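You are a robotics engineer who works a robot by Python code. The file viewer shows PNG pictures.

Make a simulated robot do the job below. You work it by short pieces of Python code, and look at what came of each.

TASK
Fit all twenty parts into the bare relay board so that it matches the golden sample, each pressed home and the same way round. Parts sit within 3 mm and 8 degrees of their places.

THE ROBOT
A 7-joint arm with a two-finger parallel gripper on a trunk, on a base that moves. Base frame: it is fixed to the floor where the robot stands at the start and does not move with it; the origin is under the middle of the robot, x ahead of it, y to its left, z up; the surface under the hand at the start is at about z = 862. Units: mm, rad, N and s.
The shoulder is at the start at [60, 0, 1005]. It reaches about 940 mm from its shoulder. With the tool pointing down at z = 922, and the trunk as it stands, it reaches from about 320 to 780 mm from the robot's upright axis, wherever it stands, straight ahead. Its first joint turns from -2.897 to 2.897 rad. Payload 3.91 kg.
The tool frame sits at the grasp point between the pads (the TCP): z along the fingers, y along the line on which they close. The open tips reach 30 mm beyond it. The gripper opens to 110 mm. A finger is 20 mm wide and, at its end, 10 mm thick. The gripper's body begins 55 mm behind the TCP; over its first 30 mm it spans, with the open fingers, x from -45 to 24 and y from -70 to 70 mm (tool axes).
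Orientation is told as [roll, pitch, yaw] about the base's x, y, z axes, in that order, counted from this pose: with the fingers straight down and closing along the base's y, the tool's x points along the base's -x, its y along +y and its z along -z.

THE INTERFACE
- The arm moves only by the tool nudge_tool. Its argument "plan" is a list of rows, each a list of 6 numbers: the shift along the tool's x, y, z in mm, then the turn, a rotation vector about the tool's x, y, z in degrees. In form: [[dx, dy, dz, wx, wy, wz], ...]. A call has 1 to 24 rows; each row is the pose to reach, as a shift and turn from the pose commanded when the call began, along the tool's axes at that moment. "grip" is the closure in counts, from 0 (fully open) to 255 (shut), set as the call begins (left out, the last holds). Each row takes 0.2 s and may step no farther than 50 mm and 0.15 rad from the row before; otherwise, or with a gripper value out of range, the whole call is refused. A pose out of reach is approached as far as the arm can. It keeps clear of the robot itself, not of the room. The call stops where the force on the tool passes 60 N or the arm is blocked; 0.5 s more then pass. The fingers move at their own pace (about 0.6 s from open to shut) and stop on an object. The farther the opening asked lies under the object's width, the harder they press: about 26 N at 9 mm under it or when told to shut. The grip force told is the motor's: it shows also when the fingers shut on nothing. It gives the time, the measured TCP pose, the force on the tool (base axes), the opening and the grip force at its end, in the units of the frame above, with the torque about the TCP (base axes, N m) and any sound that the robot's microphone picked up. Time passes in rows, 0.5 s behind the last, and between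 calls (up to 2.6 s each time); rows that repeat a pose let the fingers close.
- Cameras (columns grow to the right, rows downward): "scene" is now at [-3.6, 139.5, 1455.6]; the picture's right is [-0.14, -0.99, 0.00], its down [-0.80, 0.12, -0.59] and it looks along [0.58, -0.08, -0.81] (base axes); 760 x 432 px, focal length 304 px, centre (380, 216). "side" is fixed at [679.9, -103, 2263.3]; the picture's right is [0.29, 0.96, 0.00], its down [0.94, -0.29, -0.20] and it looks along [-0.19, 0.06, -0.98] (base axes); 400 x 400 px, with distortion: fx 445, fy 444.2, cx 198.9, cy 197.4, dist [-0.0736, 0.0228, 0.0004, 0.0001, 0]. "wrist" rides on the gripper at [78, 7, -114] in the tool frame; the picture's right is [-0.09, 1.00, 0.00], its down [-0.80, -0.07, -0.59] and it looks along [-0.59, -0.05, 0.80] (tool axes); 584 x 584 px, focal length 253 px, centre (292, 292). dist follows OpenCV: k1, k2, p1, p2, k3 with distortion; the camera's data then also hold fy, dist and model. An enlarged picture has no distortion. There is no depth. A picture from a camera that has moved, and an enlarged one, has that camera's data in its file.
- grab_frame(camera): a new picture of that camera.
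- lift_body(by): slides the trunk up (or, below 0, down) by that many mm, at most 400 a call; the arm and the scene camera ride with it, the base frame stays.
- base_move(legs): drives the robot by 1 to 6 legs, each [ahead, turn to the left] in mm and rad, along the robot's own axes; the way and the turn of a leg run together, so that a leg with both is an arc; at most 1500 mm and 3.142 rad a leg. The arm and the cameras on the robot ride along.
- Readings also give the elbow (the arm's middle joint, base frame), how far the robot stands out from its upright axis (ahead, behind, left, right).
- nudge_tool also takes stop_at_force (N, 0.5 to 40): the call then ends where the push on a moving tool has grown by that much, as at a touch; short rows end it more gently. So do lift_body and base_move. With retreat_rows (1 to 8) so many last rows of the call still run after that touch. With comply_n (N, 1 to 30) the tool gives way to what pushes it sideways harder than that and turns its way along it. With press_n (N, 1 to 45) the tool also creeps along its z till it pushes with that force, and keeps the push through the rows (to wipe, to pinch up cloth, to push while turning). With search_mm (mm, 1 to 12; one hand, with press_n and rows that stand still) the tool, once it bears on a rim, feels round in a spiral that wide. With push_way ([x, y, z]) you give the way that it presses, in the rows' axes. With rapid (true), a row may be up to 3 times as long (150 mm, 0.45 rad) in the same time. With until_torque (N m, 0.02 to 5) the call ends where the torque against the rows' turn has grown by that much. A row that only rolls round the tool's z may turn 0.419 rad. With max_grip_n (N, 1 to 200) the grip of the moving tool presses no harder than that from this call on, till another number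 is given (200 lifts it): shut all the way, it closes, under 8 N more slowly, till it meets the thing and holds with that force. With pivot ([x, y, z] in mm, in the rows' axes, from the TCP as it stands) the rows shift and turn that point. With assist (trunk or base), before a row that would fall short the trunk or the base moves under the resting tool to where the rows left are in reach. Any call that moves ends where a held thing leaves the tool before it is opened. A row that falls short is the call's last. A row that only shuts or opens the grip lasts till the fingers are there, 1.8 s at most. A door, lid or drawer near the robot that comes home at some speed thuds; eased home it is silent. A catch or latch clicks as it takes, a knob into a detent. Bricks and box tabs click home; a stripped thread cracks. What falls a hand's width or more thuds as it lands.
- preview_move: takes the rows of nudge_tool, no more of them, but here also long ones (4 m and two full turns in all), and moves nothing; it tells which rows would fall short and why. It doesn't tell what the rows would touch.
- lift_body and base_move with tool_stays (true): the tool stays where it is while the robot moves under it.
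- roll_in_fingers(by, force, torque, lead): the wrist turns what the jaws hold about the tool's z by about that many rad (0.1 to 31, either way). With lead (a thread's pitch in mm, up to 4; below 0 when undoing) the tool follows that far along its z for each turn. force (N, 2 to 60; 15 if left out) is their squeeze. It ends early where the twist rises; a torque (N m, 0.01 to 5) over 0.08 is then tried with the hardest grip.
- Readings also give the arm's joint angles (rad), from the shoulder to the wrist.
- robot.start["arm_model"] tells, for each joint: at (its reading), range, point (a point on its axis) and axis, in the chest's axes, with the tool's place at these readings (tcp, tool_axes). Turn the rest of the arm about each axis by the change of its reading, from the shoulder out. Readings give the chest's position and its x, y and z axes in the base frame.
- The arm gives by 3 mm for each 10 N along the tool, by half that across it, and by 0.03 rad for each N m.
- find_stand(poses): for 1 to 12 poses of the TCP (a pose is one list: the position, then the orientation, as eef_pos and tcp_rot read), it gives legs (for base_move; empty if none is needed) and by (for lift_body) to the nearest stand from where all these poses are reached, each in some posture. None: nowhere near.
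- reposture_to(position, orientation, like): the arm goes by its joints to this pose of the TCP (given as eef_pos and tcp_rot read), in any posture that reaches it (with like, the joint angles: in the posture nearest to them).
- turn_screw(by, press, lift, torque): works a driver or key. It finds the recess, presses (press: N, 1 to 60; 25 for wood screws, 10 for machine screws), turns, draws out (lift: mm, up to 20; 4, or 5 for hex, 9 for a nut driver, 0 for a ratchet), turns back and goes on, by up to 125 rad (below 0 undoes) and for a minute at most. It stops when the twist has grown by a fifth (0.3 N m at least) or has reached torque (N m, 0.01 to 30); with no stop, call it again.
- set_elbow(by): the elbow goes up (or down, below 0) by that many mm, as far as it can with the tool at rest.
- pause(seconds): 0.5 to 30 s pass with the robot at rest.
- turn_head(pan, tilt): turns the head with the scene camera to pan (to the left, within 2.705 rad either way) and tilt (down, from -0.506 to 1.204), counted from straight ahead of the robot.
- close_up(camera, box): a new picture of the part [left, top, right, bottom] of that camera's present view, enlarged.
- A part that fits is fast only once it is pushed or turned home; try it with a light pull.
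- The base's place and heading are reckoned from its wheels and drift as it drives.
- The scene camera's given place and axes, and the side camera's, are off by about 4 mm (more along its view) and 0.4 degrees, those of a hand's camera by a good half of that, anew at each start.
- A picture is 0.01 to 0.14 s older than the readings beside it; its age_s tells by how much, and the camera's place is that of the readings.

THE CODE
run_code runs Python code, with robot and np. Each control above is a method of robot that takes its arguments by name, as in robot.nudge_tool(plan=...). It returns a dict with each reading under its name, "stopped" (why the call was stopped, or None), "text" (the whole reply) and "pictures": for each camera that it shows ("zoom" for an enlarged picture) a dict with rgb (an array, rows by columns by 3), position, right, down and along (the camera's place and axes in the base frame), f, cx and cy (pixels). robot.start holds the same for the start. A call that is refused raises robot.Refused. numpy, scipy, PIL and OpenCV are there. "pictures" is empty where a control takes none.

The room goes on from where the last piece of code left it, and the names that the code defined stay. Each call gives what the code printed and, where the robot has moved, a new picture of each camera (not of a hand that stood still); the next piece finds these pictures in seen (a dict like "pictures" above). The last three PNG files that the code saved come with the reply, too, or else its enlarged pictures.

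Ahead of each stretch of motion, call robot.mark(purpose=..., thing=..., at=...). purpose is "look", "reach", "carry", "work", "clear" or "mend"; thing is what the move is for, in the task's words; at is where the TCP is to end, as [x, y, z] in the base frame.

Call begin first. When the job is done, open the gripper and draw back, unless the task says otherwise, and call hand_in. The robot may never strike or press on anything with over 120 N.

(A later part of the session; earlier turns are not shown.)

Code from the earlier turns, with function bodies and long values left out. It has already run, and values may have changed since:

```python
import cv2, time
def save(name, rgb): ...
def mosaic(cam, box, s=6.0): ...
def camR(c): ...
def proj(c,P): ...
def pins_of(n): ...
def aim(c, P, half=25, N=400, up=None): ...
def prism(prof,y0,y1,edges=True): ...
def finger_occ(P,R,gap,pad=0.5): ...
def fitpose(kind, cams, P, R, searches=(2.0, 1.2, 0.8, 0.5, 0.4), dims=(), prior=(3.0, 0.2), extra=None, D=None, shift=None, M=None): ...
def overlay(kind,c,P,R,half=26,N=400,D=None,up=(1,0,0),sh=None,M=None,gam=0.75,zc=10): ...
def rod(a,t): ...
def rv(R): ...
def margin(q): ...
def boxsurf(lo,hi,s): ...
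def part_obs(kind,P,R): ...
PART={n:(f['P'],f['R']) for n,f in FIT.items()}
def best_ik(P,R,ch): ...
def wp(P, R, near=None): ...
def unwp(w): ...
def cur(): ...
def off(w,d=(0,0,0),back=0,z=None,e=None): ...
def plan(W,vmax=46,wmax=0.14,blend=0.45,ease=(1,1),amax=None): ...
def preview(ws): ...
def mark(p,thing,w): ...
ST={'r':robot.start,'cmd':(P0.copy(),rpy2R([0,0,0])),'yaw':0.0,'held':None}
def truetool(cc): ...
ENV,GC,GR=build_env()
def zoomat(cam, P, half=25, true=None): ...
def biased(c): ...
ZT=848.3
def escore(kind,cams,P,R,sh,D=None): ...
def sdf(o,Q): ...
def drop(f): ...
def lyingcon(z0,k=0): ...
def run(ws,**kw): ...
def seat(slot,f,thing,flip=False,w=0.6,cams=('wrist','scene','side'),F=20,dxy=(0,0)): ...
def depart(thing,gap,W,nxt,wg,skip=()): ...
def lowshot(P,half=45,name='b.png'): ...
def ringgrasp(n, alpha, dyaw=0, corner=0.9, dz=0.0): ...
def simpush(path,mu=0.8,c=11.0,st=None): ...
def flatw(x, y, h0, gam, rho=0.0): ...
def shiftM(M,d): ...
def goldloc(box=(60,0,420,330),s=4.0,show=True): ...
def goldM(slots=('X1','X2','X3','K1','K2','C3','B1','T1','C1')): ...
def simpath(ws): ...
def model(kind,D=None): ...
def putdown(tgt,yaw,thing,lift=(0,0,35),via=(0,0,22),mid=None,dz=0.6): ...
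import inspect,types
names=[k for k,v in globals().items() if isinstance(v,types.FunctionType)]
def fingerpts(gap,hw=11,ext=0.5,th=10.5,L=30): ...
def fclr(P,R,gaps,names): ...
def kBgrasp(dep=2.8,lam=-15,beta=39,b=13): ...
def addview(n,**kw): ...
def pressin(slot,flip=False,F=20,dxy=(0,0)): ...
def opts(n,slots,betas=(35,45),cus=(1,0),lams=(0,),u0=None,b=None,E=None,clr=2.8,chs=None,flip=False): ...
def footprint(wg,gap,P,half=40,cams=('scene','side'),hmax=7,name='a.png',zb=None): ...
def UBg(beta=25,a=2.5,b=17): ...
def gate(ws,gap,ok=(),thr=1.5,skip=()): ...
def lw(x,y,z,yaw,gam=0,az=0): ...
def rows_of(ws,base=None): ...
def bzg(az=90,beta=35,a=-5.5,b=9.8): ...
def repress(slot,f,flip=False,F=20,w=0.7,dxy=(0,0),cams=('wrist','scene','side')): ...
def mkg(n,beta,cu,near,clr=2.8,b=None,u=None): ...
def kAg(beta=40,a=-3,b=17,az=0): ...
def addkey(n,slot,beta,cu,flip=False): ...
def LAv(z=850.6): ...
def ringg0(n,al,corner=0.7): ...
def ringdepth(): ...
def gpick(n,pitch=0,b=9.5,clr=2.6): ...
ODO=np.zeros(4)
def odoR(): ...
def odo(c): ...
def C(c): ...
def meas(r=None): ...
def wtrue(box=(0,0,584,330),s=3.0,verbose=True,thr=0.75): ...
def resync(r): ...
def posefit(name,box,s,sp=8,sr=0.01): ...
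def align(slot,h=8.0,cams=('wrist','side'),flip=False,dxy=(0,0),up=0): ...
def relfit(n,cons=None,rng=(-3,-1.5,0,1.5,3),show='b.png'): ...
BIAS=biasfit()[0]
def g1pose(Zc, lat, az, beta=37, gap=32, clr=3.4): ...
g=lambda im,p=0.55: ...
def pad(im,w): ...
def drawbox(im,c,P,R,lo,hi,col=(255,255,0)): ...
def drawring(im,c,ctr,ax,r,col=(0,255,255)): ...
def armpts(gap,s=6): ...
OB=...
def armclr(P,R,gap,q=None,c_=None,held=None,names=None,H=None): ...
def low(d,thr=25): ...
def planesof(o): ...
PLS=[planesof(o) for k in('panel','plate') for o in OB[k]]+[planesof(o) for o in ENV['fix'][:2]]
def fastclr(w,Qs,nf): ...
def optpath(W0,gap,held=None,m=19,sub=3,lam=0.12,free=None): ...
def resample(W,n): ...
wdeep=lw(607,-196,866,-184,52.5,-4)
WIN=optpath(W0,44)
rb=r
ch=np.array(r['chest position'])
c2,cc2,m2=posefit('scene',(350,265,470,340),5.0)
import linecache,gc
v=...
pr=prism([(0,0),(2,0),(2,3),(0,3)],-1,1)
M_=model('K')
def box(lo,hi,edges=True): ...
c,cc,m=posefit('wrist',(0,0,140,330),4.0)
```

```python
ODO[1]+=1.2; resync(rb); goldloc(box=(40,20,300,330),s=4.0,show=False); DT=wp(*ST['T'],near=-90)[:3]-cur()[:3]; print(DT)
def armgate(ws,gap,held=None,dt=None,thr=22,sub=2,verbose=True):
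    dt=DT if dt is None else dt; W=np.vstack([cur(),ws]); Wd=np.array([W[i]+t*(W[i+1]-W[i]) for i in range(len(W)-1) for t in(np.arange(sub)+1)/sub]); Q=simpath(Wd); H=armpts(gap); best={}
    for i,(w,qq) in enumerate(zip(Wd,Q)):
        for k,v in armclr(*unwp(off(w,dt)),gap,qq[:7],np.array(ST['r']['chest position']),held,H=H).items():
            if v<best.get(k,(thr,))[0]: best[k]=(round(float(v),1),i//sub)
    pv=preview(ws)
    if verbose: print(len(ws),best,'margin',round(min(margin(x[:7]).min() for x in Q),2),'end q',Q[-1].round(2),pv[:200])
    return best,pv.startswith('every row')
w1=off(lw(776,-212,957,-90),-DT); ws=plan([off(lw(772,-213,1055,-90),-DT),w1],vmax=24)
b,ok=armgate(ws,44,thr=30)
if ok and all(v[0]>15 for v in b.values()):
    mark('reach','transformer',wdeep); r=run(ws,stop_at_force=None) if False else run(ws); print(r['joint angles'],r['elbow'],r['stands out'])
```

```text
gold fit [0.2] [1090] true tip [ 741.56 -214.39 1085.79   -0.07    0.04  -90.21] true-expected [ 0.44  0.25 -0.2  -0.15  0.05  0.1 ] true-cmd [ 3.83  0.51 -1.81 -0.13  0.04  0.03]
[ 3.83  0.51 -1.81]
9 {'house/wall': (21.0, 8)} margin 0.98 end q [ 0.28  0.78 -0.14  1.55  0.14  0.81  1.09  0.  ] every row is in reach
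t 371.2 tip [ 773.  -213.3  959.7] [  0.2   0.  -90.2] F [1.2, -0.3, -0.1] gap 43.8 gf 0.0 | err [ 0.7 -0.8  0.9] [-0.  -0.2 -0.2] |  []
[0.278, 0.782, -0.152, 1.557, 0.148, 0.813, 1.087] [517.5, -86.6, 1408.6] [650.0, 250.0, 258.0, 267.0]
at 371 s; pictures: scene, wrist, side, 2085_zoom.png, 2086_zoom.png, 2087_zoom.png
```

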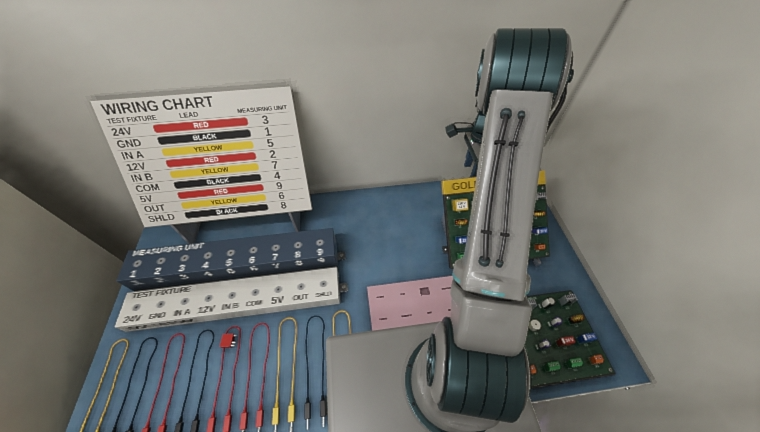

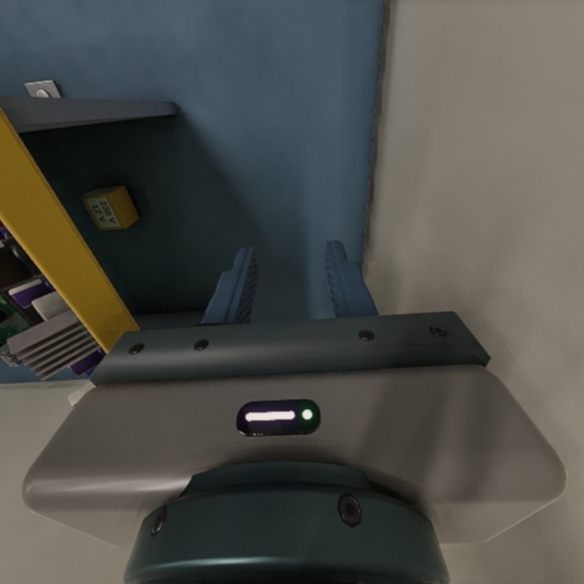

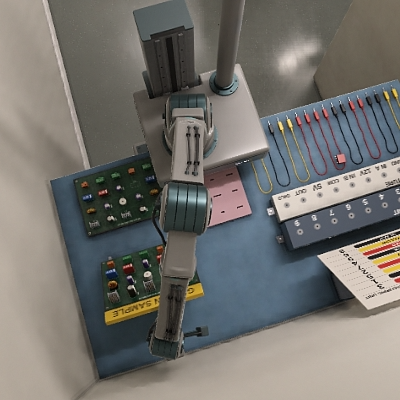

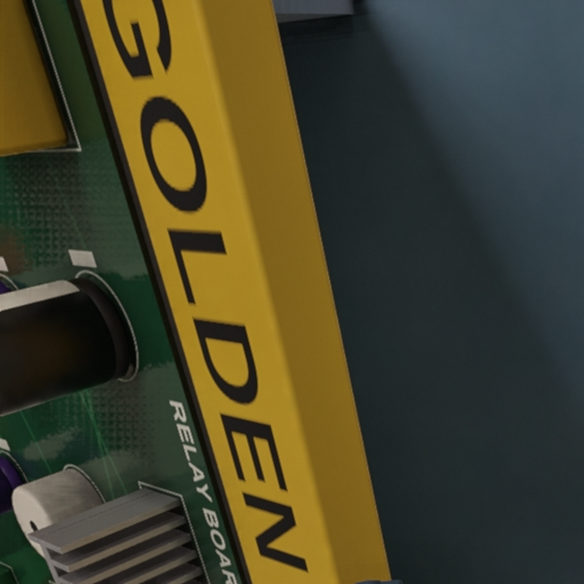

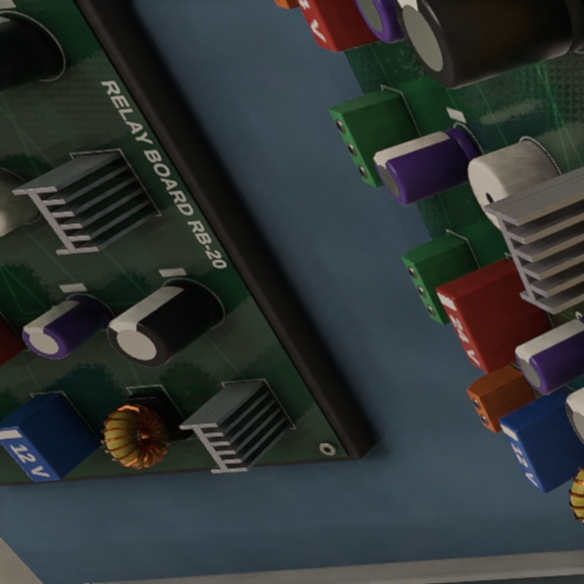

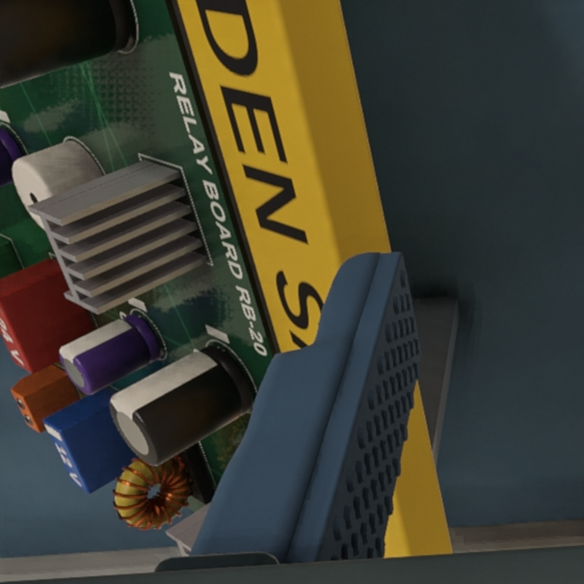

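```python
def wbias(bx=(0,60,260,340),s=3.0):
    m=mosaic('wrist',list(bx),s); m['name']='wrist'; cc=biased(C(m)); ST['wc']=cc; ST['T']=truetool(cc); print('tip',wp(*ST['T'],near=ST['yaw']),'true-cmd',wp(*ST['T'],near=ST['yaw'])-cur()); return cc
def drawenv(cc,name='b.png',p=0.5):
    im=g(cc['rgb'],p).copy()
    def line(a,b,col):
        Q=np.linspace(a,b,60); z=(Q-cc['position'])@np.asarray(cc['along']); U=proj(cc,Q[z>20])
        for u in U:
            if np.abs(u).max()<5000: cv2.circle(im,tuple(np.round(u).astype(int)),1,col,-1)
    for y in(-122,-130.4,-341.7,-350.1): line([503,y,ZT],[688.5,y,ZT],(0,255,255)); line([688.5,y,ZT],[688.5,y,1008],(0,255,255))
    line([701.8,-97,1017.8],[701.8,-375,1017.8],(255,0,255)); line([691.4,-97,1030.2],[691.4,-375,1030.2],(255,0,255)); line([851.3,0,ZT],[851.3,-470,ZT],(255,255,0)); line([523.3,-97,868.1],[523.3,-375,868.1],(255,0,255))
    save(name,im)
cc=wbias((0,60,400,340),3.0); drawenv(cc)
upr=lambda P,R,D:[(P[2]-855.3)/0.3,R[2,0]/0.003,R[2,1]/0.003]
def fitT(rng=(-6,-3,0,3,6),yaws=(0,),cons=upr,sr=(2.0,1.2,0.8,0.5),prior=(3,0.1)):
    P,R=PART['T']; ctr=P+R@[0,0,10]; z=zoomat('wrist',ctr,40,ST['wc']); c=aim(z,ctr,38,560); c['name']='wrist'; c['occ']=finger_occ(*ST['T'],ST['r']['finger_gap']); c['rgb']=g(c['rgb'],0.7); best=None
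    for a in rng:
        for b in rng[1:-1] if len(rng)>3 else rng:
            for y in yaws:
                f=fitpose('T',[c],P+[a,b,0],rod((0,0,1),np.radians(y))@R,searches=sr,shift=[1e-3],prior=prior,extra=cons); s=escore('T',[c],f['P'],f['R'],f['sh'])[0]
                if best is None or s>best[0]: best=(s,f)
    f=best[1]; print('T',f['P'],'dP',f['P']-P,'rot',np.degrees(rv(f['R'])),f['med'],f['sd']); save('a.png',overlay('T',c,f['P'],f['R'],half=34,N=560,up=None,gam=1.0)); return f
f=fitT()
```

```text
tip [ 775.28 -212.75  959.94    0.12    0.03  -90.26] true-cmd [ 2.82  0.08  0.77  0.12  0.03 -0.26]
T [ 606.06 -195.85  854.77] dP [ 3.06  0.15 -0.53] rot [-0.19 -0.02  0.28] [0.1] [0.18 0.07 0.25 0.13 0.17 0.21]
at 371 s; pictures: b.png, a.png
```

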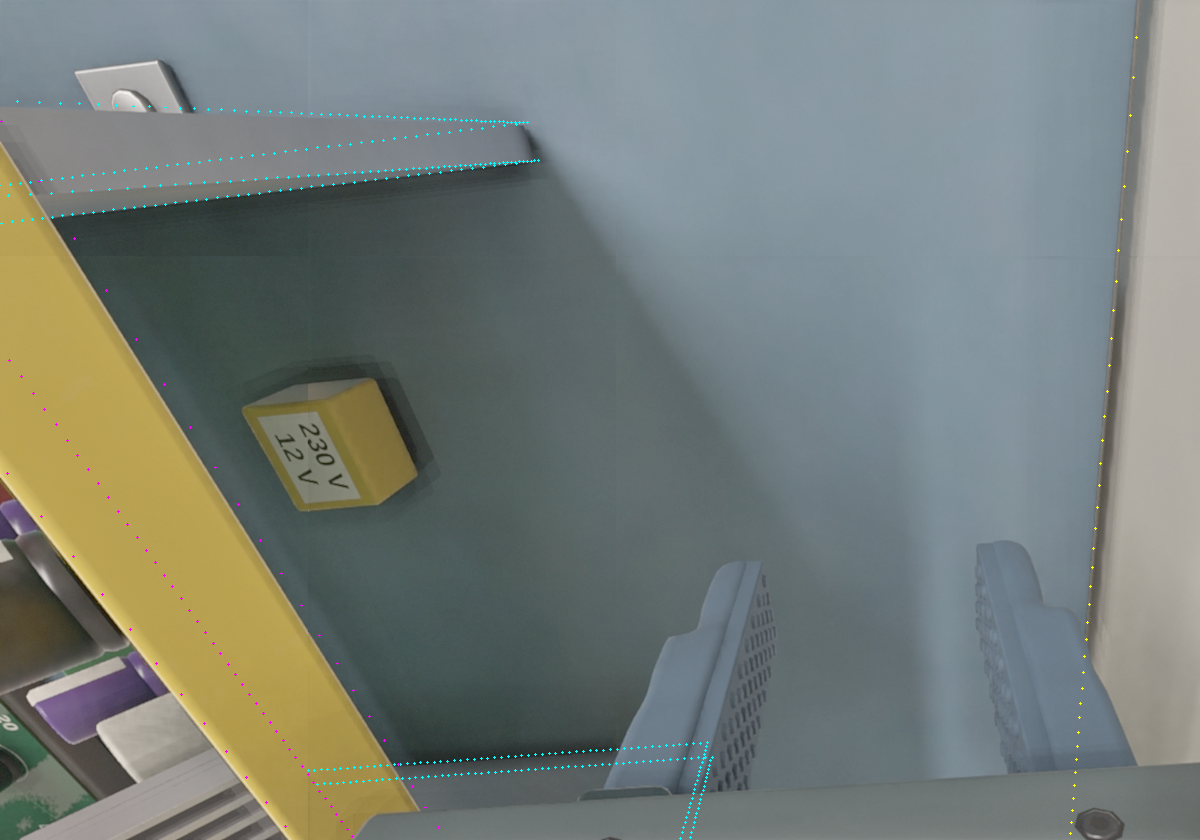

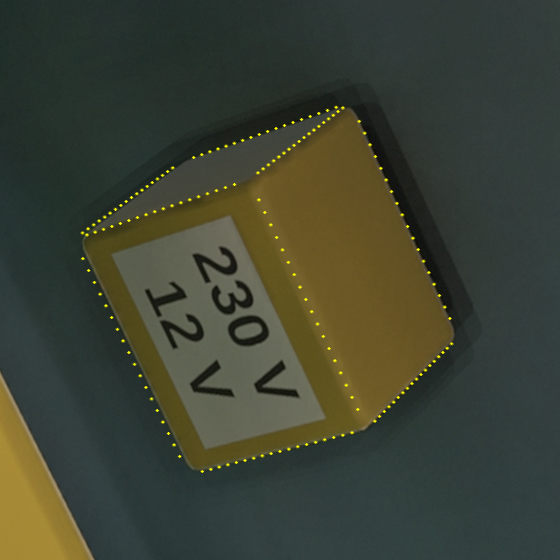

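```python
PART['T']=(np.array([607.,-195.9,855.3]),rod((0,0,1),np.radians(0.3))); ENV['T']=part_obs('T',*PART['T']); DT=np.array([3.6,0.3,-0.3])
FB=[7]
def fastclr(w,Qs,nf):
    P,R=unwp(w); Q=P+Qs@R.T; out=[(Q@pl[:,:3].T+pl[:,3]).max(1).min() for pl in PLS]; w6=P-205*R[:,2]
    out+=[852-Q[:,0].max(),852-w6[0]-37,Q[:-nf,2].min()-ZT,Q[-nf:,2].min()-ZT+FB[0]]
    return np.array(out)
wdeep=lw(610,-196,867,-182,51.5,-2); wpre=lw(646,-200,868,-180,45,0)
for w in(wdeep,wpre): print(w,low(armclr(*unwp(w),46),25))
W0=np.vstack([off(cur(),DT),resample(WIN,22)[[6,8,10,12,14,16,18]],wpre]); W0[1:-1,2]=np.maximum(W0[1:-1,2],868); W0=resample(W0,11)
WIN2=optpath(W0,46,m=18)
for w in resample(WIN2,16): print(w.round(),low(armclr(*unwp(w),46,names=dict(OB,T=ENV['T'])),17))
Pd,Rd=unwp(wdeep); hT=(Rd.T@(PART['T'][0]-Pd),Rd.T@PART['T'][1]); TQ=np.vstack([boxsurf(np.array([-13.5,-16,0]),np.array([13.5,16,25.5]),6),[[x,y,-7] for x,y in pins_of('T1')]]); heldT=hT[0]+TQ@hT[1].T
tgtT=(np.array([680.,-25,855.3]),rod((0,0,1),np.radians(88))); Rt=tgtT[1]@hT[1].T; wput=wp(tgtT[0]-Rt@hT[0],Rt,near=-90); print('put',wput)
FB[0]=10; ws0=off(wdeep,(12,0,6)); W0=resample([ws0,lw(660,-215,876,-160,40,15),lw(725,-215,878,-115,30,55),lw(755,-170,880,-95,35,80),lw(735,-80,880,-92,48,88),off(wput,(0,-3,10))],14)
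WOUT=optpath(W0,31,held=heldT,m=18)
for w in resample(WOUT,24): print(w.round(),low(armclr(*unwp(w),31,held=heldT),17))
```

```text
[ 610.  -196.   867.    -0.   -51.5 -182. ] {'house/panel': 13.6, 'house/plate': 12.5, 'neck/panel': 24.9, 'fing/bench': 9.8}
[ 646. -200.  868.   -0.  -45. -180.] {'house/panel': 23.0, 'house/plate': 14.6, 'cam/wall': 22.0, 'fing/bench': 11.6}
[ 776. -213.  959.    0.    0.  -90.] {}
[ 777. -213.  934.   -1.   -0.  -90.] {}
[ 776. -214.  909.   -2.   -2.  -90.] {}
[ 771. -215.  886.   -4.   -5.  -91.] {}
[ 762. -218.  872.   -6.  -10.  -95.] {}
[ 751. -221.  867.   -7.  -16. -101.] {'fing/bench': 11.6}
[ 740. -224.  868.   -7.  -21. -108.] {'fing/bench': 10.9}
[ 728. -227.  868.   -7.  -26. -116.] {'fing/bench': 10.9}
[ 714. -230.  868.   -5.  -30. -123.] {'fing/bench': 11.0}
[ 700. -233.  867.   -3.  -33. -130.] {'fing/bench': 11.0}
[ 687. -234.  867.   -2.  -36. -138.] {'fing/bench': 11.2}
[ 674. -233.  867.   -0.  -38. -147.] {'fing/bench': 11.1}
[ 663. -230.  866.    1.  -40. -155.] {'fing/bench': 10.1}
[ 653. -223.  865.    0.  -40. -164.] {'house/panel': 14.7, 'fing/bench': 8.7, 'fing/T': 14.5}
[ 647. -213.  865.   -0.  -41. -172.] {'house/panel': 16.2, 'fing/bench': 9.1, 'fing/T': 13.5}
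[ 646. -200.  868.   -0.  -45. -180.] {'house/plate': 14.6, 'fing/bench': 11.6}
put [680.22 -22.01 867.     0.   -51.5  -94.3 ]
[ 622. -196.  873.   -0.  -52. -182.] {'house/panel': 16.7, 'house/plate': 12.5, 'fing/bench': 15.8, 'held/bench': 6.0}
[ 622. -213.  873.    6.  -51. -181.] {'house/panel': 16.1, 'house/plate': 16.9, 'fing/bench': 14.6, 'held/bench': 5.8}
[ 622. -230.  874.   11.  -50. -180.] {'house/panel': 14.9, 'fing/bench': 13.4, 'held/bench': 5.6}
[ 627. -245.  875.   16.  -50. -177.] {'house/panel': 15.3, 'fing/bench': 13.1, 'held/bench': 6.2}
[ 639. -257.  877.   20.  -50. -172.] {'fing/bench': 14.2, 'held/bench': 8.0}
[ 653. -264.  878.   21.  -50. -166.] {'fing/bench': 15.3, 'held/bench': 9.5}
[ 667. -267.  879.   20.  -50. -160.] {'fing/bench': 16.6, 'held/bench': 10.6}
[ 681. -267.  880.   19.  -49. -153.] {'held/bench': 11.5}
[ 693. -264.  881.   16.  -49. -146.] {'held/bench': 12.2}
[ 704. -259.  881.   13.  -48. -139.] {'held/bench': 12.8}
[ 715. -252.  881.   10.  -47. -132.] {'held/bench': 12.9}
[ 723. -243.  881.    7.  -46. -126.] {'held/bench': 12.7}
[ 732. -232.  881.    4.  -45. -119.] {'held/bench': 12.5}
[ 738. -217.  881.    2.  -44. -114.] {'held/bench': 12.3}
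[ 744. -201.  881.   -1.  -44. -108.] {'held/bench': 12.2}
[ 747. -182.  880.   -3.  -43. -104.] {'held/bench': 11.8}
[ 746. -162.  880.   -4.  -44. -101.] {'held/bench': 11.7}
[ 743. -141.  880.   -4.  -44.  -98.] {'held/bench': 11.5}
[ 737. -120.  880.   -4.  -45.  -97.] {'held/bench': 11.4}
[728. -99. 879.  -4. -46. -96.] {'held/bench': 11.2}
[717. -80. 879.  -3. -48. -95.] {'held/bench': 10.9}
[706. -61. 878.  -2. -49. -95.] {'held/bench': 10.6}
[693. -43. 878.  -1. -50. -94.] {'held/bench': 10.3}
[680. -25. 877.   0. -52. -94.] {'held/bench': 10.0}
at 371 s; pictures: none, as the robot has not moved
```

```python
Wd=resample(WIN2,24); Wc=np.array([off(w,-DT) for w in Wd[1:]]); print(np.abs(np.diff(Wc,axis=0)).max(0))
b,ok=armgate(list(Wc)+[off(wdeep,-DT)],44,thr=30)
k=18; print(Wd[k])
if ok and all(v[0]>8 for v in b.values()):
    r=run(Wc[:5]); r=run(Wc[5:k],stop_at_force=10); print(r['joint angles'],r['elbow'],r['stands out'])
    cc=wbias((0,0,584,340),2.0); drawenv(cc); f=fitT(rng=(-3,0,3)); q=np.array(r['joint angles']); print(low(armclr(*ST['T'],44,q,ch),30))
```

```text
[ 9.13  8.63 16.46  1.48  3.75  5.77]
24 {'house/panel': (13.6, 23), 'house/wall': (17.1, 3), 'j6/wall': (-5.3, 22), 'fing/bench': (8.3, 20), 'neck/wall': (28.0, 8), 'house/plate': (12.5, 23), 'cam/wall': (17.8, 16), 'fore/wall': (7.1, 22), 'neck/panel': (21.1, 20), 'fing/plate': (28.2, 23), 'fore/plate': (26.7, 23)} margin 0.51 end q [-0.11  1.33 -0.76  1.41  0.38  1.49  2.46  0.  ] every row is in reach
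[ 665.67 -231.02  866.41    0.68  -39.63 -152.92]
at 371 s; pictures: scene, wrist, side
```

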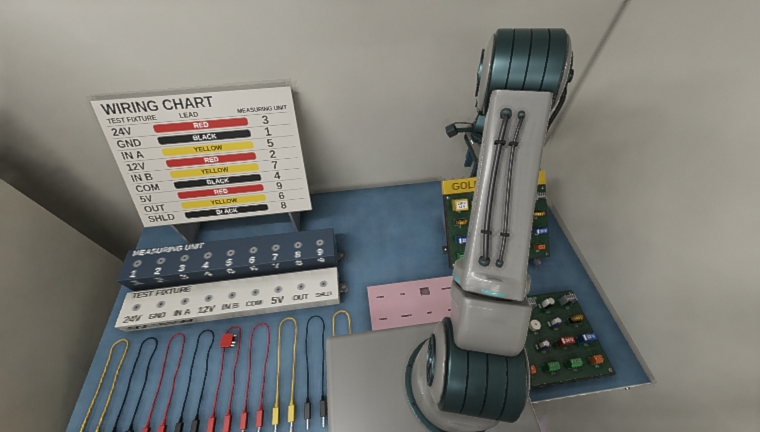

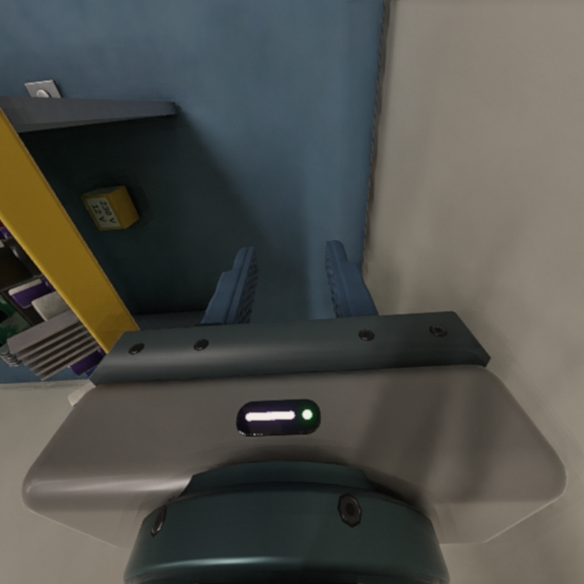

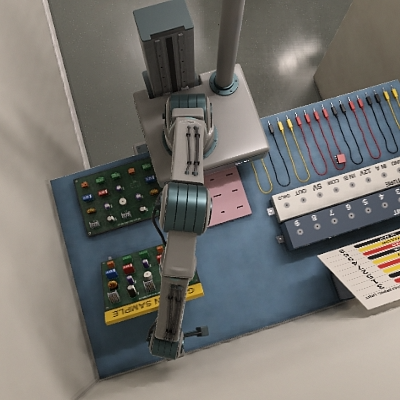

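```python
TPL=planesof(ENV['T'][0]); USE_T=[True]
def fastclr(w,Qs,nf):
    P,R=unwp(w); Q=P+Qs@R.T; out=[(Q@pl[:,:3].T+pl[:,3]).max(1).min() for pl in PLS[:-1]]; w6=P-205*R[:,2]
    out+=[(Q[-nf:]@TPL[:,:3].T+TPL[:,3]).max(1).min()+9 if USE_T[0] else 99]
    out+=[852-Q[:,0].max(),852-w6[0]-46,Q[:-nf,2].min()-ZT,Q[-nf:,2].min()-ZT+FB[0]]
    return np.array(out)
FB[0]=7
for tx,tz,tl in[(610,867,51.5),(608,865,51),(610,864,50.5),(612,864,50)]:
    w=lw(tx,-196,tz,-181,tl,-1); P,R=unwp(w); print(w.round(1),low(armclr(P,R,48,best_ik(P,R,ch)[1],ch),25))
wdeep=lw(610,-196,864.5,-181,50.5,-1)
W0=resample(np.vstack([resample(WIN2,16)[:13],lw(645,-218,864,-165,41,15),lw(630,-202,864,-177,44,3),wdeep]),13)
WIN3=optpath(W0,50,m=16,lam=0.15); Wd=resample(WIN3,28); Q=simpath([off(w,-DT) for w in Wd])
for w,qq in zip(Wd,Q): print(w.round(),qq[[2,6]].round(2),low(armclr(*unwp(w),50,qq[:7],ch,names=dict(OB,T=ENV['T'])),16))
```

```text
[ 610.  -196.   867.     0.   -51.5 -181. ] {'house/panel': 13.8, 'house/plate': 11.5, 'neck/panel': 25.0, 'fing/bench': 9.8, 'j6/wall': 14.5, 'fore/wall': 24.7}
[ 608. -196.  865.    0.  -51. -181.] {'house/panel': 13.2, 'house/plate': 11.5, 'neck/panel': 24.1, 'fing/bench': 7.8, 'j6/wall': 17.7}
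[ 610.  -196.   864.     0.   -50.5 -181. ] {'house/panel': 14.5, 'house/plate': 11.5, 'neck/panel': 25.0, 'fing/bench': 6.9, 'j6/wall': 17.0}
[ 612. -196.  864.    0.  -50. -181.] {'house/panel': 15.0, 'house/plate': 11.5, 'fing/bench': 7.0, 'j6/wall': 16.2}
[ 776. -213.  959.    0.    0.  -90.] [-0.15  1.08] {}
[ 776. -213.  945.   -1.   -1.  -91.] [-0.17  1.11] {}
[ 775. -214.  931.   -1.   -3.  -91.] [-0.19  1.14] {}
[ 774. -215.  917.   -2.   -5.  -92.] [-0.21  1.18] {}
[ 773. -216.  904.   -3.   -6.  -93.] [-0.24  1.22] {}
[ 771. -218.  891.   -3.   -8.  -94.] [-0.27  1.27] {'house/wall': 15.9}
[ 767. -219.  880.   -4.  -11.  -97.] [-0.31  1.34] {}
[ 763. -221.  871.   -4.  -13.  -99.] [-0.35  1.41] {}
[ 755. -223.  867.   -5.  -16. -103.] [-0.4   1.49] {'fing/bench': 11.9}
[ 747. -225.  865.   -5.  -19. -107.] [-0.45  1.57] {'fing/bench': 9.6}
[ 739. -227.  864.   -4.  -22. -111.] [-0.49  1.65] {'fing/bench': 9.1}
[ 731. -228.  864.   -4.  -24. -115.] [-0.53  1.72] {'fing/bench': 9.0}
[ 723. -230.  865.   -3.  -26. -119.] [-0.56  1.79] {'fing/bench': 9.0}
[ 715. -231.  865.   -3.  -28. -124.] [-0.59  1.85] {'fing/bench': 9.1}
[ 707. -231.  865.   -2.  -30. -128.] [-0.61  1.91] {'fing/bench': 9.2}
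[ 700. -231.  864.   -2.  -31. -133.] [-0.63  1.97] {'fing/bench': 9.3}
[ 692. -231.  864.   -1.  -32. -138.] [-0.65  2.03] {'fing/bench': 9.3}
[ 686. -229.  864.   -0.  -33. -143.] [-0.66  2.08] {'fing/bench': 9.2}
[ 679. -227.  864.   -0.  -33. -148.] [-0.67  2.13] {'house/panel': 15.9, 'cam/wall': 15.7, 'fing/bench': 8.8}
[ 673. -224.  863.    0.  -34. -153.] [-0.68  2.18] {'house/panel': 14.8, 'cam/wall': 15.7, 'fing/bench': 8.1}
[ 668. -221.  863.    0.  -35. -158.] [-0.69  2.23] {'house/panel': 14.3, 'fing/bench': 7.6}
[ 662. -217.  862.    0.  -35. -163.] [-0.7   2.28] {'house/panel': 13.6, 'fing/bench': 7.1, 'j6/wall': 16.0}
[ 655. -213.  862.    0.  -36. -168.] [-0.7   2.33] {'house/panel': 13.0, 'fing/bench': 6.8, 'j6/wall': 15.5}
[ 648. -209.  862.    0.  -38. -173.] [-0.71  2.38] {'house/panel': 13.0, 'fing/bench': 6.8, 'fing/T': 14.5, 'j6/wall': 14.7}
[ 640. -205.  863.   -0.  -40. -177.] [-0.72  2.42] {'house/panel': 13.0, 'fing/bench': 6.7, 'fing/T': 9.8, 'j6/wall': 14.6}
[ 631. -202.  863.   -0.  -43. -180.] [-0.72  2.45] {'house/panel': 13.1, 'house/plate': 15.6, 'fing/bench': 6.8, 'fing/T': 4.0, 'j6/wall': 14.8}
[ 621. -199.  864.   -0.  -47. -180.] [-0.73  2.46] {'house/panel': 13.8, 'house/plate': 13.6, 'fing/bench': 7.1, 'fing/T': 6.1, 'j6/wall': 15.2}
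[ 610. -196.  864.    0.  -50. -181.] [-0.74  2.47] {'house/panel': 14.1, 'house/plate': 11.5, 'fing/bench': 7.4, 'fing/T': 8.7}
at 371 s; pictures: none, as the robot has not moved
```

```python
Wc=np.array([off(w,-DT) for w in Wd[1:]]); rows=list(Wc[[0,2,4]])
b,ok=armgate(rows+list(Wc[5:21]),52,thr=20)
if ok and all(v[0]>(6 if 'bench' in k else 12) for k,v in b.items()):
    r=run(rows,gap=52); r=run(Wc[5:21],stop_at_force=10); print(r['joint angles'],r['elbow'],r['stands out'])
    cc=wbias((0,0,584,340),2.0); drawenv(cc); f=fitT(rng=(-3,0,3)); q=np.array(r['joint angles']); print(low(armclr(*ST['T'],52,q,ch),30))
```

```text
19 {'house/wall': (15.9, 2), 'house/panel': (13.6, 18), 'fing/bench': (7.1, 18), 'j6/wall': (15.8, 18), 'house/plate': (16.3, 17), 'cam/wall': (15.6, 16), 'neck/panel': (19.3, 18)} margin 0.73 end q [-0.13  1.2  -0.71  1.49  0.33  1.14  2.27  0.  ] every row is in reach
t 372.3 tip [ 766.6 -217.2  893. ] [ -3.2  -8.4 -94.5] F [-0.8, 0.3, -0.6] gap 52.4 gf 0.0 | err [-0.8  0.7  1.6] [-0.1 -0.  -0.2] |  []
t 377.4 tip [ 657.7 -218.   861.1] [   0.2  -35.2 -163.5] F [-0.6, 0.5, -0.5] gap 52.4 gf 0.2 | err [-0.4 -0.5 -1.4] [-0.1 -0.  -0. ] |  []
[-0.115, 1.185, -0.674, 1.499, 0.288, 1.127, 2.299] [602.0, 17.0, 1281.5] [673.0, 250.0, 258.0, 262.0]
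tip [ 661.7  -217.66  860.04    0.21  -35.26 -163.35] true-cmd [ 3.72  0.01 -1.93  0.11 -0.02  0.09]
T [ 606.08 -193.38  855.26] dP [-0.92  2.52 -0.04] rot [-0.05  0.   -1.83] [0.08] [0.64 0.12 0.2  0.15 0.16 0.42]
{'house/panel': 15.2, 'house/plate': 16.7, 'cam/wall': 18.1, 'neck/panel': 20.3, 'fing/plate': 29.6, 'fing/bench': 4.9, 'j6/wall': 16.4, 'fore/wall': 27.1}
at 377 s; pictures: scene, wrist, side, b.png, a.png
```

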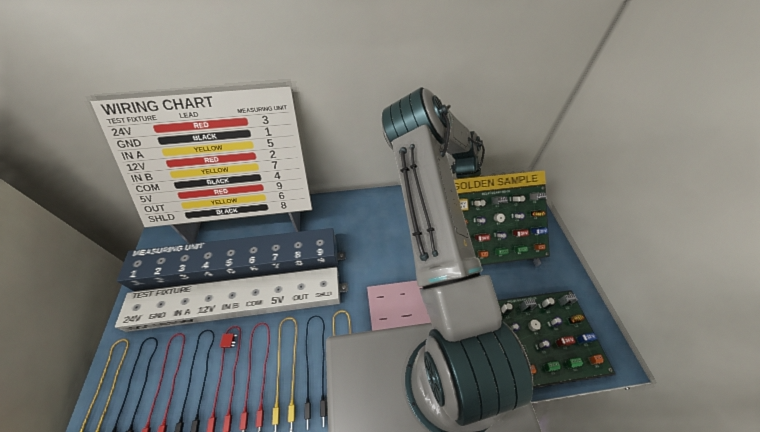

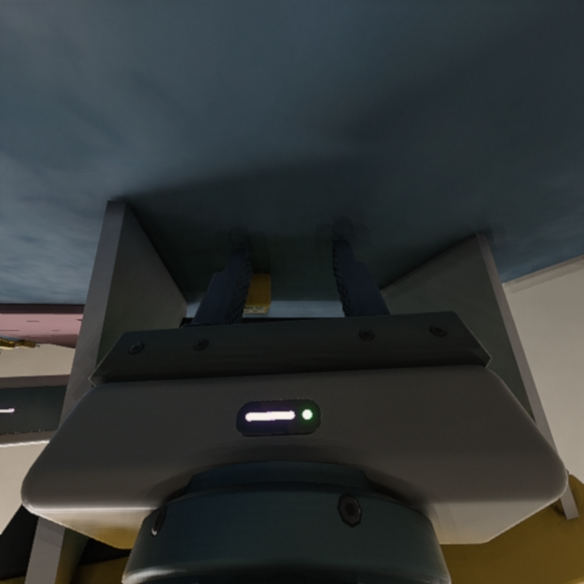

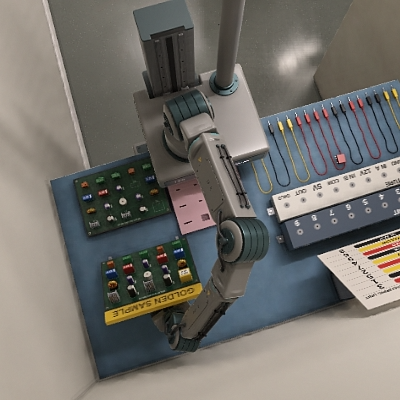

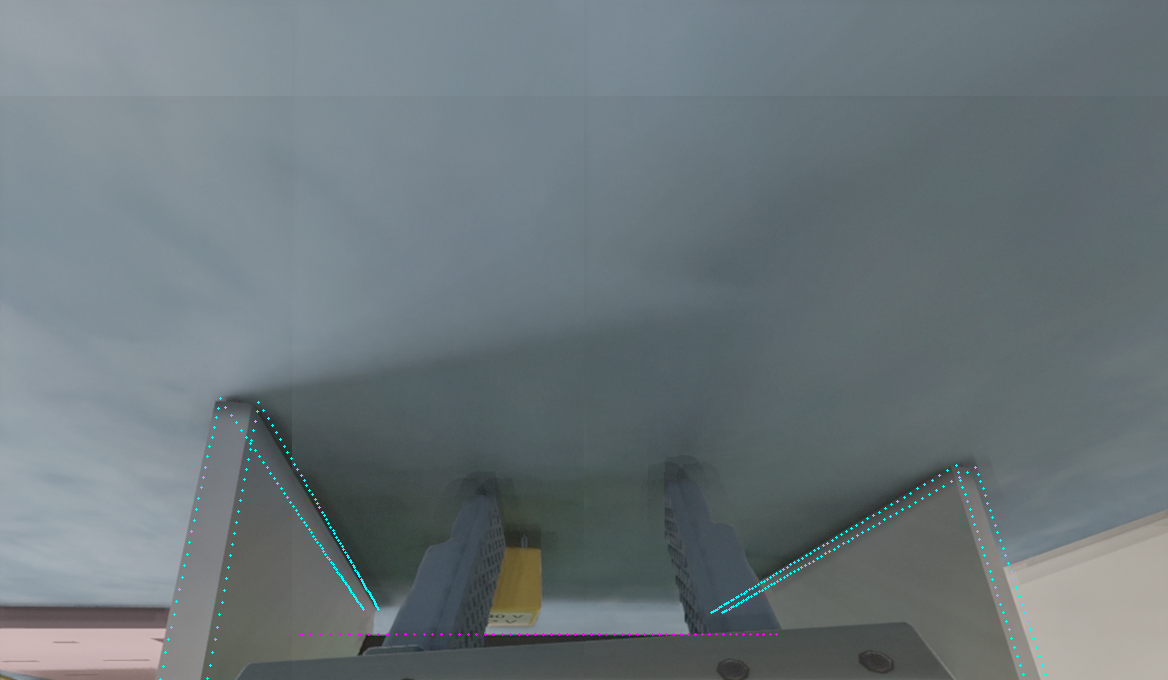

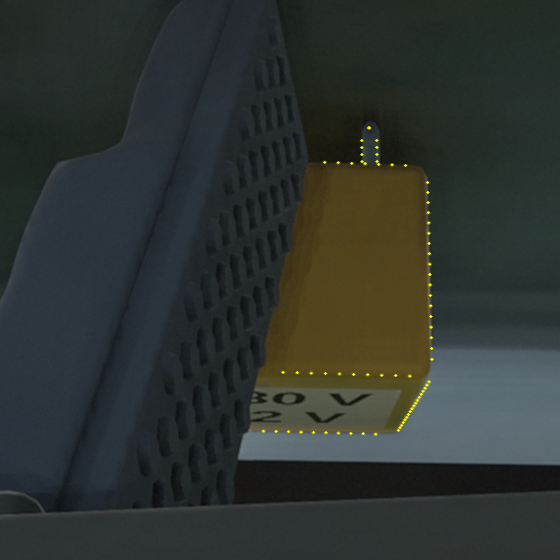

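```python
import inspect
print(cur(), ST['r']['finger_gap'], DT, BIAS)
print(np.round(Wd[19:],1))
print(wdeep)
cc=wbias(); drawenv(cc); f=fitT()
print(PART['T'])
```

```text
[ 657.97 -217.66  861.97    0.1   -35.25 -163.45] 52.4 [ 3.6  0.3 -0.3] [ 2.66  0.12 -2.25  2.01  0.06 -1.55]
[[ 673.3 -224.5  863.1    0.2  -34.  -153.2]
 [ 667.5 -220.8  862.7    0.2  -34.6 -158.3]
 [ 661.7 -217.1  862.2    0.1  -35.2 -163.4]
 [ 655.4 -213.4  862.     0.   -36.3 -168.3]
 [ 647.9 -209.2  862.3    0.   -38.3 -172.5]
 [ 640.3 -205.1  862.5   -0.   -40.3 -176.8]
 [ 631.4 -201.5  863.    -0.   -43.1 -179.5]
 [ 620.7 -198.8  863.8   -0.   -46.8 -180.3]
 [ 610.  -196.   864.5    0.   -50.5 -181. ]]
[ 610.  -196.   864.5    0.   -50.5 -181. ]
tip [ 661.7  -217.66  860.04    0.21  -35.26 -163.35] true-cmd [ 3.72  0.01 -1.93  0.11 -0.02  0.09]
T [ 606.09 -193.38  855.26] dP [-0.91  2.52 -0.04] rot [-0.05  0.01 -1.84] [0.06] [0.62 0.11 0.2  0.15 0.16 0.4 ]
(array([ 607. , -195.9,  855.3]), array([[ 1.  , -0.01,  0.  ],
       [ 0.01,  1.  ,  0.  ],
       [ 0.  ,  0.  ,  1.  ]]))
at 377 s; pictures: b.png, a.png
```

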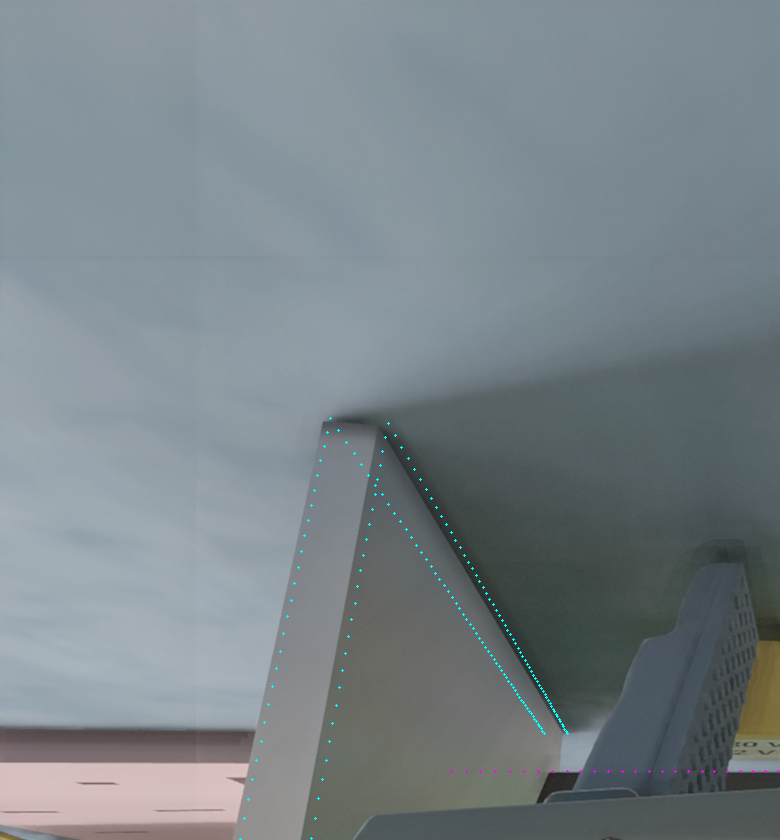

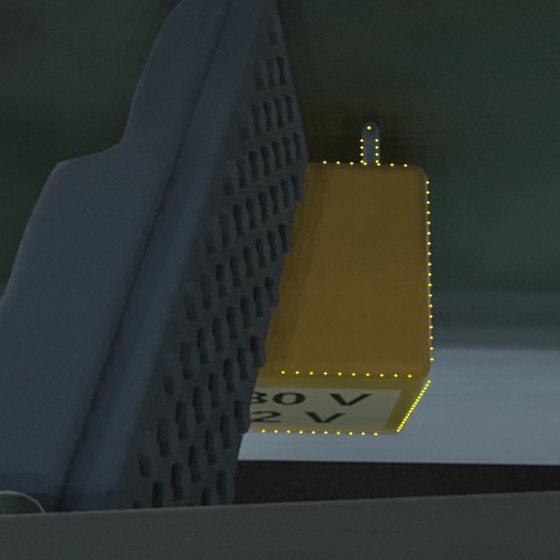

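```python
DT=np.array([3.7,-1.6,-1.7])
wsA=[off(w,-DT) for w in Wd[22:]]
print(np.round(wsA,1))
b_,ok_=armgate(wsA,52)
for w in Wd[22:]:
    P_,R_=unwp(w); print(np.round(w,1), low(armclr(P_,R_,52),25), fclr(P_,R_,[52],['table','T']), 'j6',np.round(P_-205*R_[:,2]))
```

```text
[[ 651.7 -211.8  863.7    0.   -36.3 -168.3]
 [ 644.2 -207.6  864.     0.   -38.3 -172.5]
 [ 636.6 -203.5  864.2   -0.   -40.3 -176.8]
 [ 627.7 -199.9  864.7   -0.   -43.1 -179.5]
 [ 617.  -197.2  865.5   -0.   -46.8 -180.3]
 [ 606.3 -194.4  866.2    0.   -50.5 -181. ]]
6 {'house/panel': (13.0, 2), 'house/plate': (11.5, 5), 'cam/wall': (19.4, 0), 'neck/panel': (18.3, 0), 'fing/bench': (6.0, 0), 'j6/wall': (14.7, 3)} margin 0.53 end q [-0.11  1.31 -0.74  1.43  0.36  1.46  2.47  0.  ] every row is in reach
[ 655.4 -213.4  862.     0.   -36.3 -168.3] {'house/panel': 13.0, 'house/plate': 16.6, 'cam/wall': 21.2, 'neck/panel': 18.3, 'fing/bench': 6.8} {'table': np.float64(6.073625575004826), 'T': np.float64(18.647231793791477)} j6 [ 792. -185. 1051.]
[ 647.9 -209.2  862.3    0.   -38.3 -172.5] {'house/panel': 13.0, 'house/plate': 16.0, 'neck/panel': 18.6, 'fing/bench': 6.8} {'table': np.float64(6.0562215256468335), 'T': np.float64(14.46859337482649)} j6 [ 792. -190. 1047.]
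[ 640.3 -205.1  862.5   -0.   -40.3 -176.8] {'house/panel': 13.0, 'house/plate': 16.1, 'neck/panel': 18.8, 'fing/bench': 6.7} {'table': np.float64(6.036560229455176), 'T': np.float64(9.740972233258491)} j6 [ 792. -197. 1042.]
[ 631.4 -201.5  863.    -0.   -43.1 -179.5] {'house/panel': 13.1, 'house/plate': 15.6, 'neck/panel': 19.5, 'fing/bench': 6.8} {'table': np.float64(6.124487635740479), 'T': np.float64(4.846789782024719)} j6 [ 792. -200. 1035.]
[ 620.7 -198.8  863.8   -0.   -46.8 -180.3] {'house/panel': 13.8, 'house/plate': 13.6, 'neck/panel': 21.8, 'fing/bench': 7.1} {'table': np.float64(6.391994348773665), 'T': np.float64(7.056493280054319)} j6 [ 792. -200. 1025.]
[ 610.  -196.   864.5    0.   -50.5 -181. ] {'house/panel': 14.1, 'house/plate': 11.5, 'neck/panel': 24.6, 'fing/plate': 23.9, 'fing/bench': 7.4} {'table': np.float64(6.694090472596258), 'T': np.float64(9.650219135800125)} j6 [ 791. -199. 1014.]
at 377 s; pictures: scene, wrist, side
```

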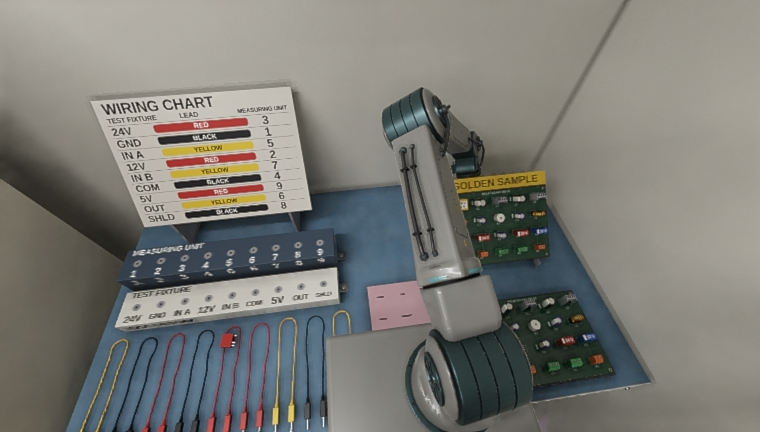

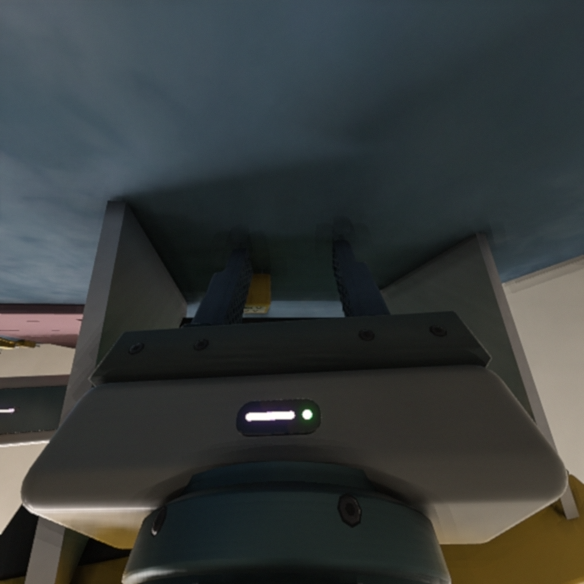

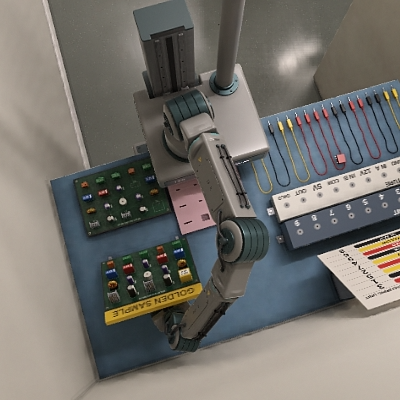

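```python
mark('reach','transformer',wdeep)
r=run(wsA[:3],stop_at_force=6)
print(r['stopped'],r['force'],r['joint angles'])
cc=wbias((0,60,400,340)); drawenv(cc); f=fitT(rng=(-3,0,3))
```

```text
t 378.8 tip [ 637.2 -202.2  865. ] [  -0.5  -40.2 -176.9] F [0.3, 0.0, -0.1] gap 52.4 gf 0.0 | err [0.5 1.  0.8] [ 0.3 -0.1 -0.4] |  []
None [0.3, 0.0, -0.1] [-0.084, 1.22, -0.684, 1.461, 0.351, 1.295, 2.442]
tip [ 640.77 -204.15  862.72   -0.23  -40.31 -176.78] true-cmd [ 3.96 -1.07 -1.84 -0.22 -0.    0.01]
T [ 606.99 -194.39  855.  ] dP [-0.01  1.51 -0.3 ] rot [ 0.   -0.15  2.04] [0.14] [0.34 0.04 0.11 0.14 0.15 0.21]
at 379 s; pictures: scene, wrist, side, b.png, a.png
```

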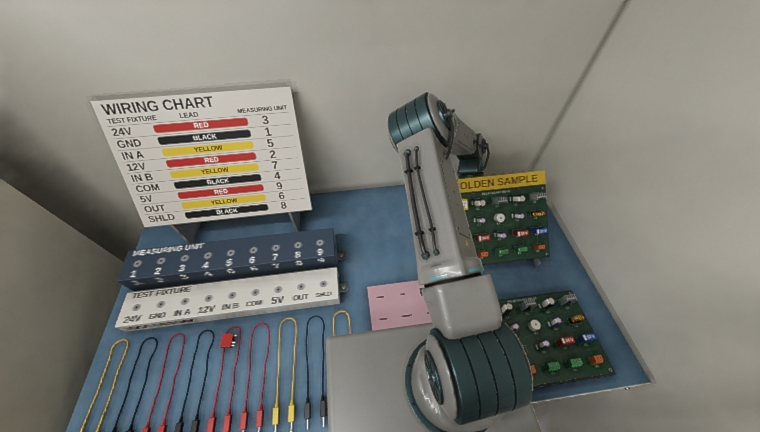

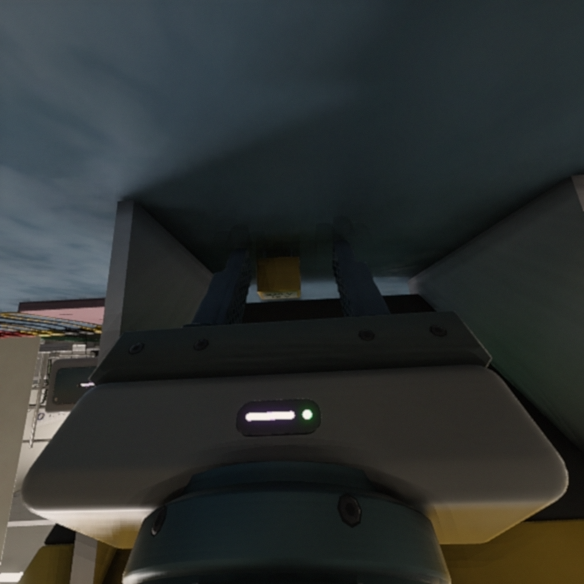

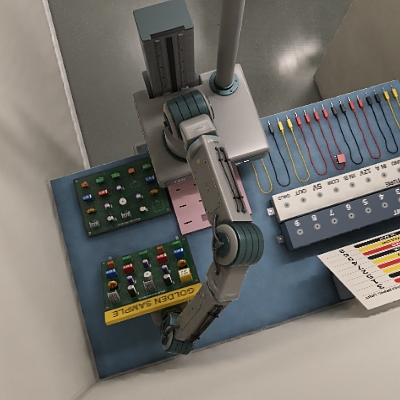

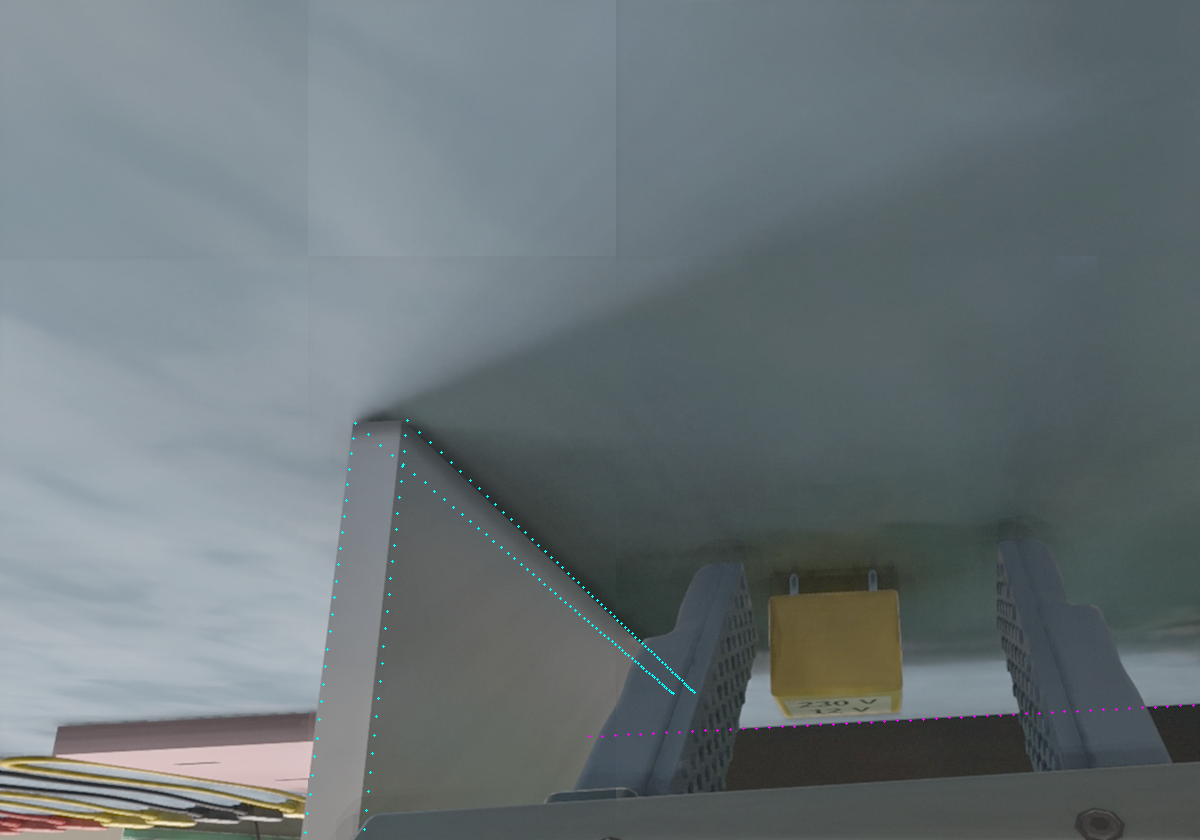

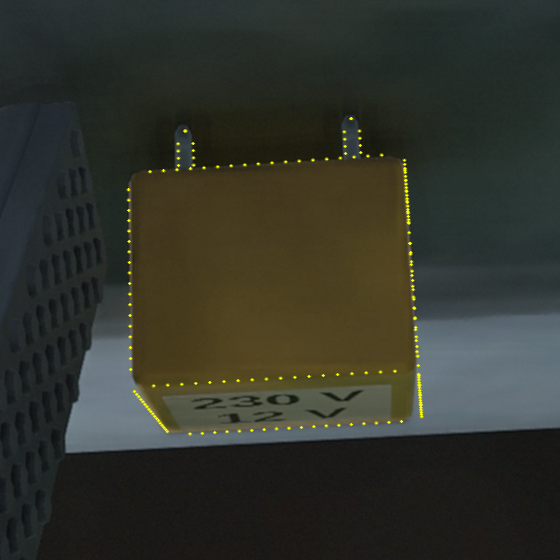

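```python
PART['T']=(np.array([607.0,-194.4,855.3]),PART['T'][1]); ENV['T']=part_obs('T',*PART['T'])
DT=np.array([3.9,-1.1,-1.8])
wsB=[off(w,-DT+[0,s_,0]) for w,s_ in zip(Wd[25:],(1.5,1.5,1.5))]
b_,ok_=armgate(wsB,52)
for w in wsB: print(fclr(*unwp(off(w,DT)),[52],['table','T']))
r=run(wsB,stop_at_force=6)
print(r['stopped'],r['force'],r['joint angles'])
cc=wbias((60,60,500,340),2.5); drawenv(cc); f=fitT(rng=(-3,0,3))
```

```text
3 {'house/panel': (13.1, 0), 'house/plate': (10.0, 2), 'neck/panel': (19.4, 0), 'fing/bench': (6.8, 0), 'j6/wall': (14.6, 0)} margin 0.52 end q [-0.1   1.3  -0.72  1.43  0.34  1.45  2.48  0.  ] every row is in reach
{'table': np.float64(6.124487635740479), 'T': np.float64(4.846789782024719)}
{'table': np.float64(6.391994348773665), 'T': np.float64(7.056493280054319)}
{'table': np.float64(6.694090472596258), 'T': np.float64(9.650219135800125)}
t 380.5 tip [ 607.  -195.3  865.9] [  -0.2  -50.4 -181. ] F [0.2, 0.0, -0.7] gap 52.4 gf 0.2 | err [ 0.9 -2.  -0.4] [ 0.1 -0.1 -0.1] |  []
None [0.2, 0.0, -0.7] [-0.082, 1.286, -0.691, 1.431, 0.318, 1.443, 2.496]
tip [ 611.08 -195.6   863.27   -0.02  -50.38 -180.91] true-cmd [ 4.64 -1.4  -2.88 -0.02  0.12  0.09]
T [ 608.14 -194.19  854.72] dP [ 1.14  0.21 -0.58] rot [-0.02 -0.02  1.39] [0.14] [0.37 0.04 0.06 0.13 0.12 0.24]
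at 381 s; pictures: scene, wrist, side, b.png, a.png
```

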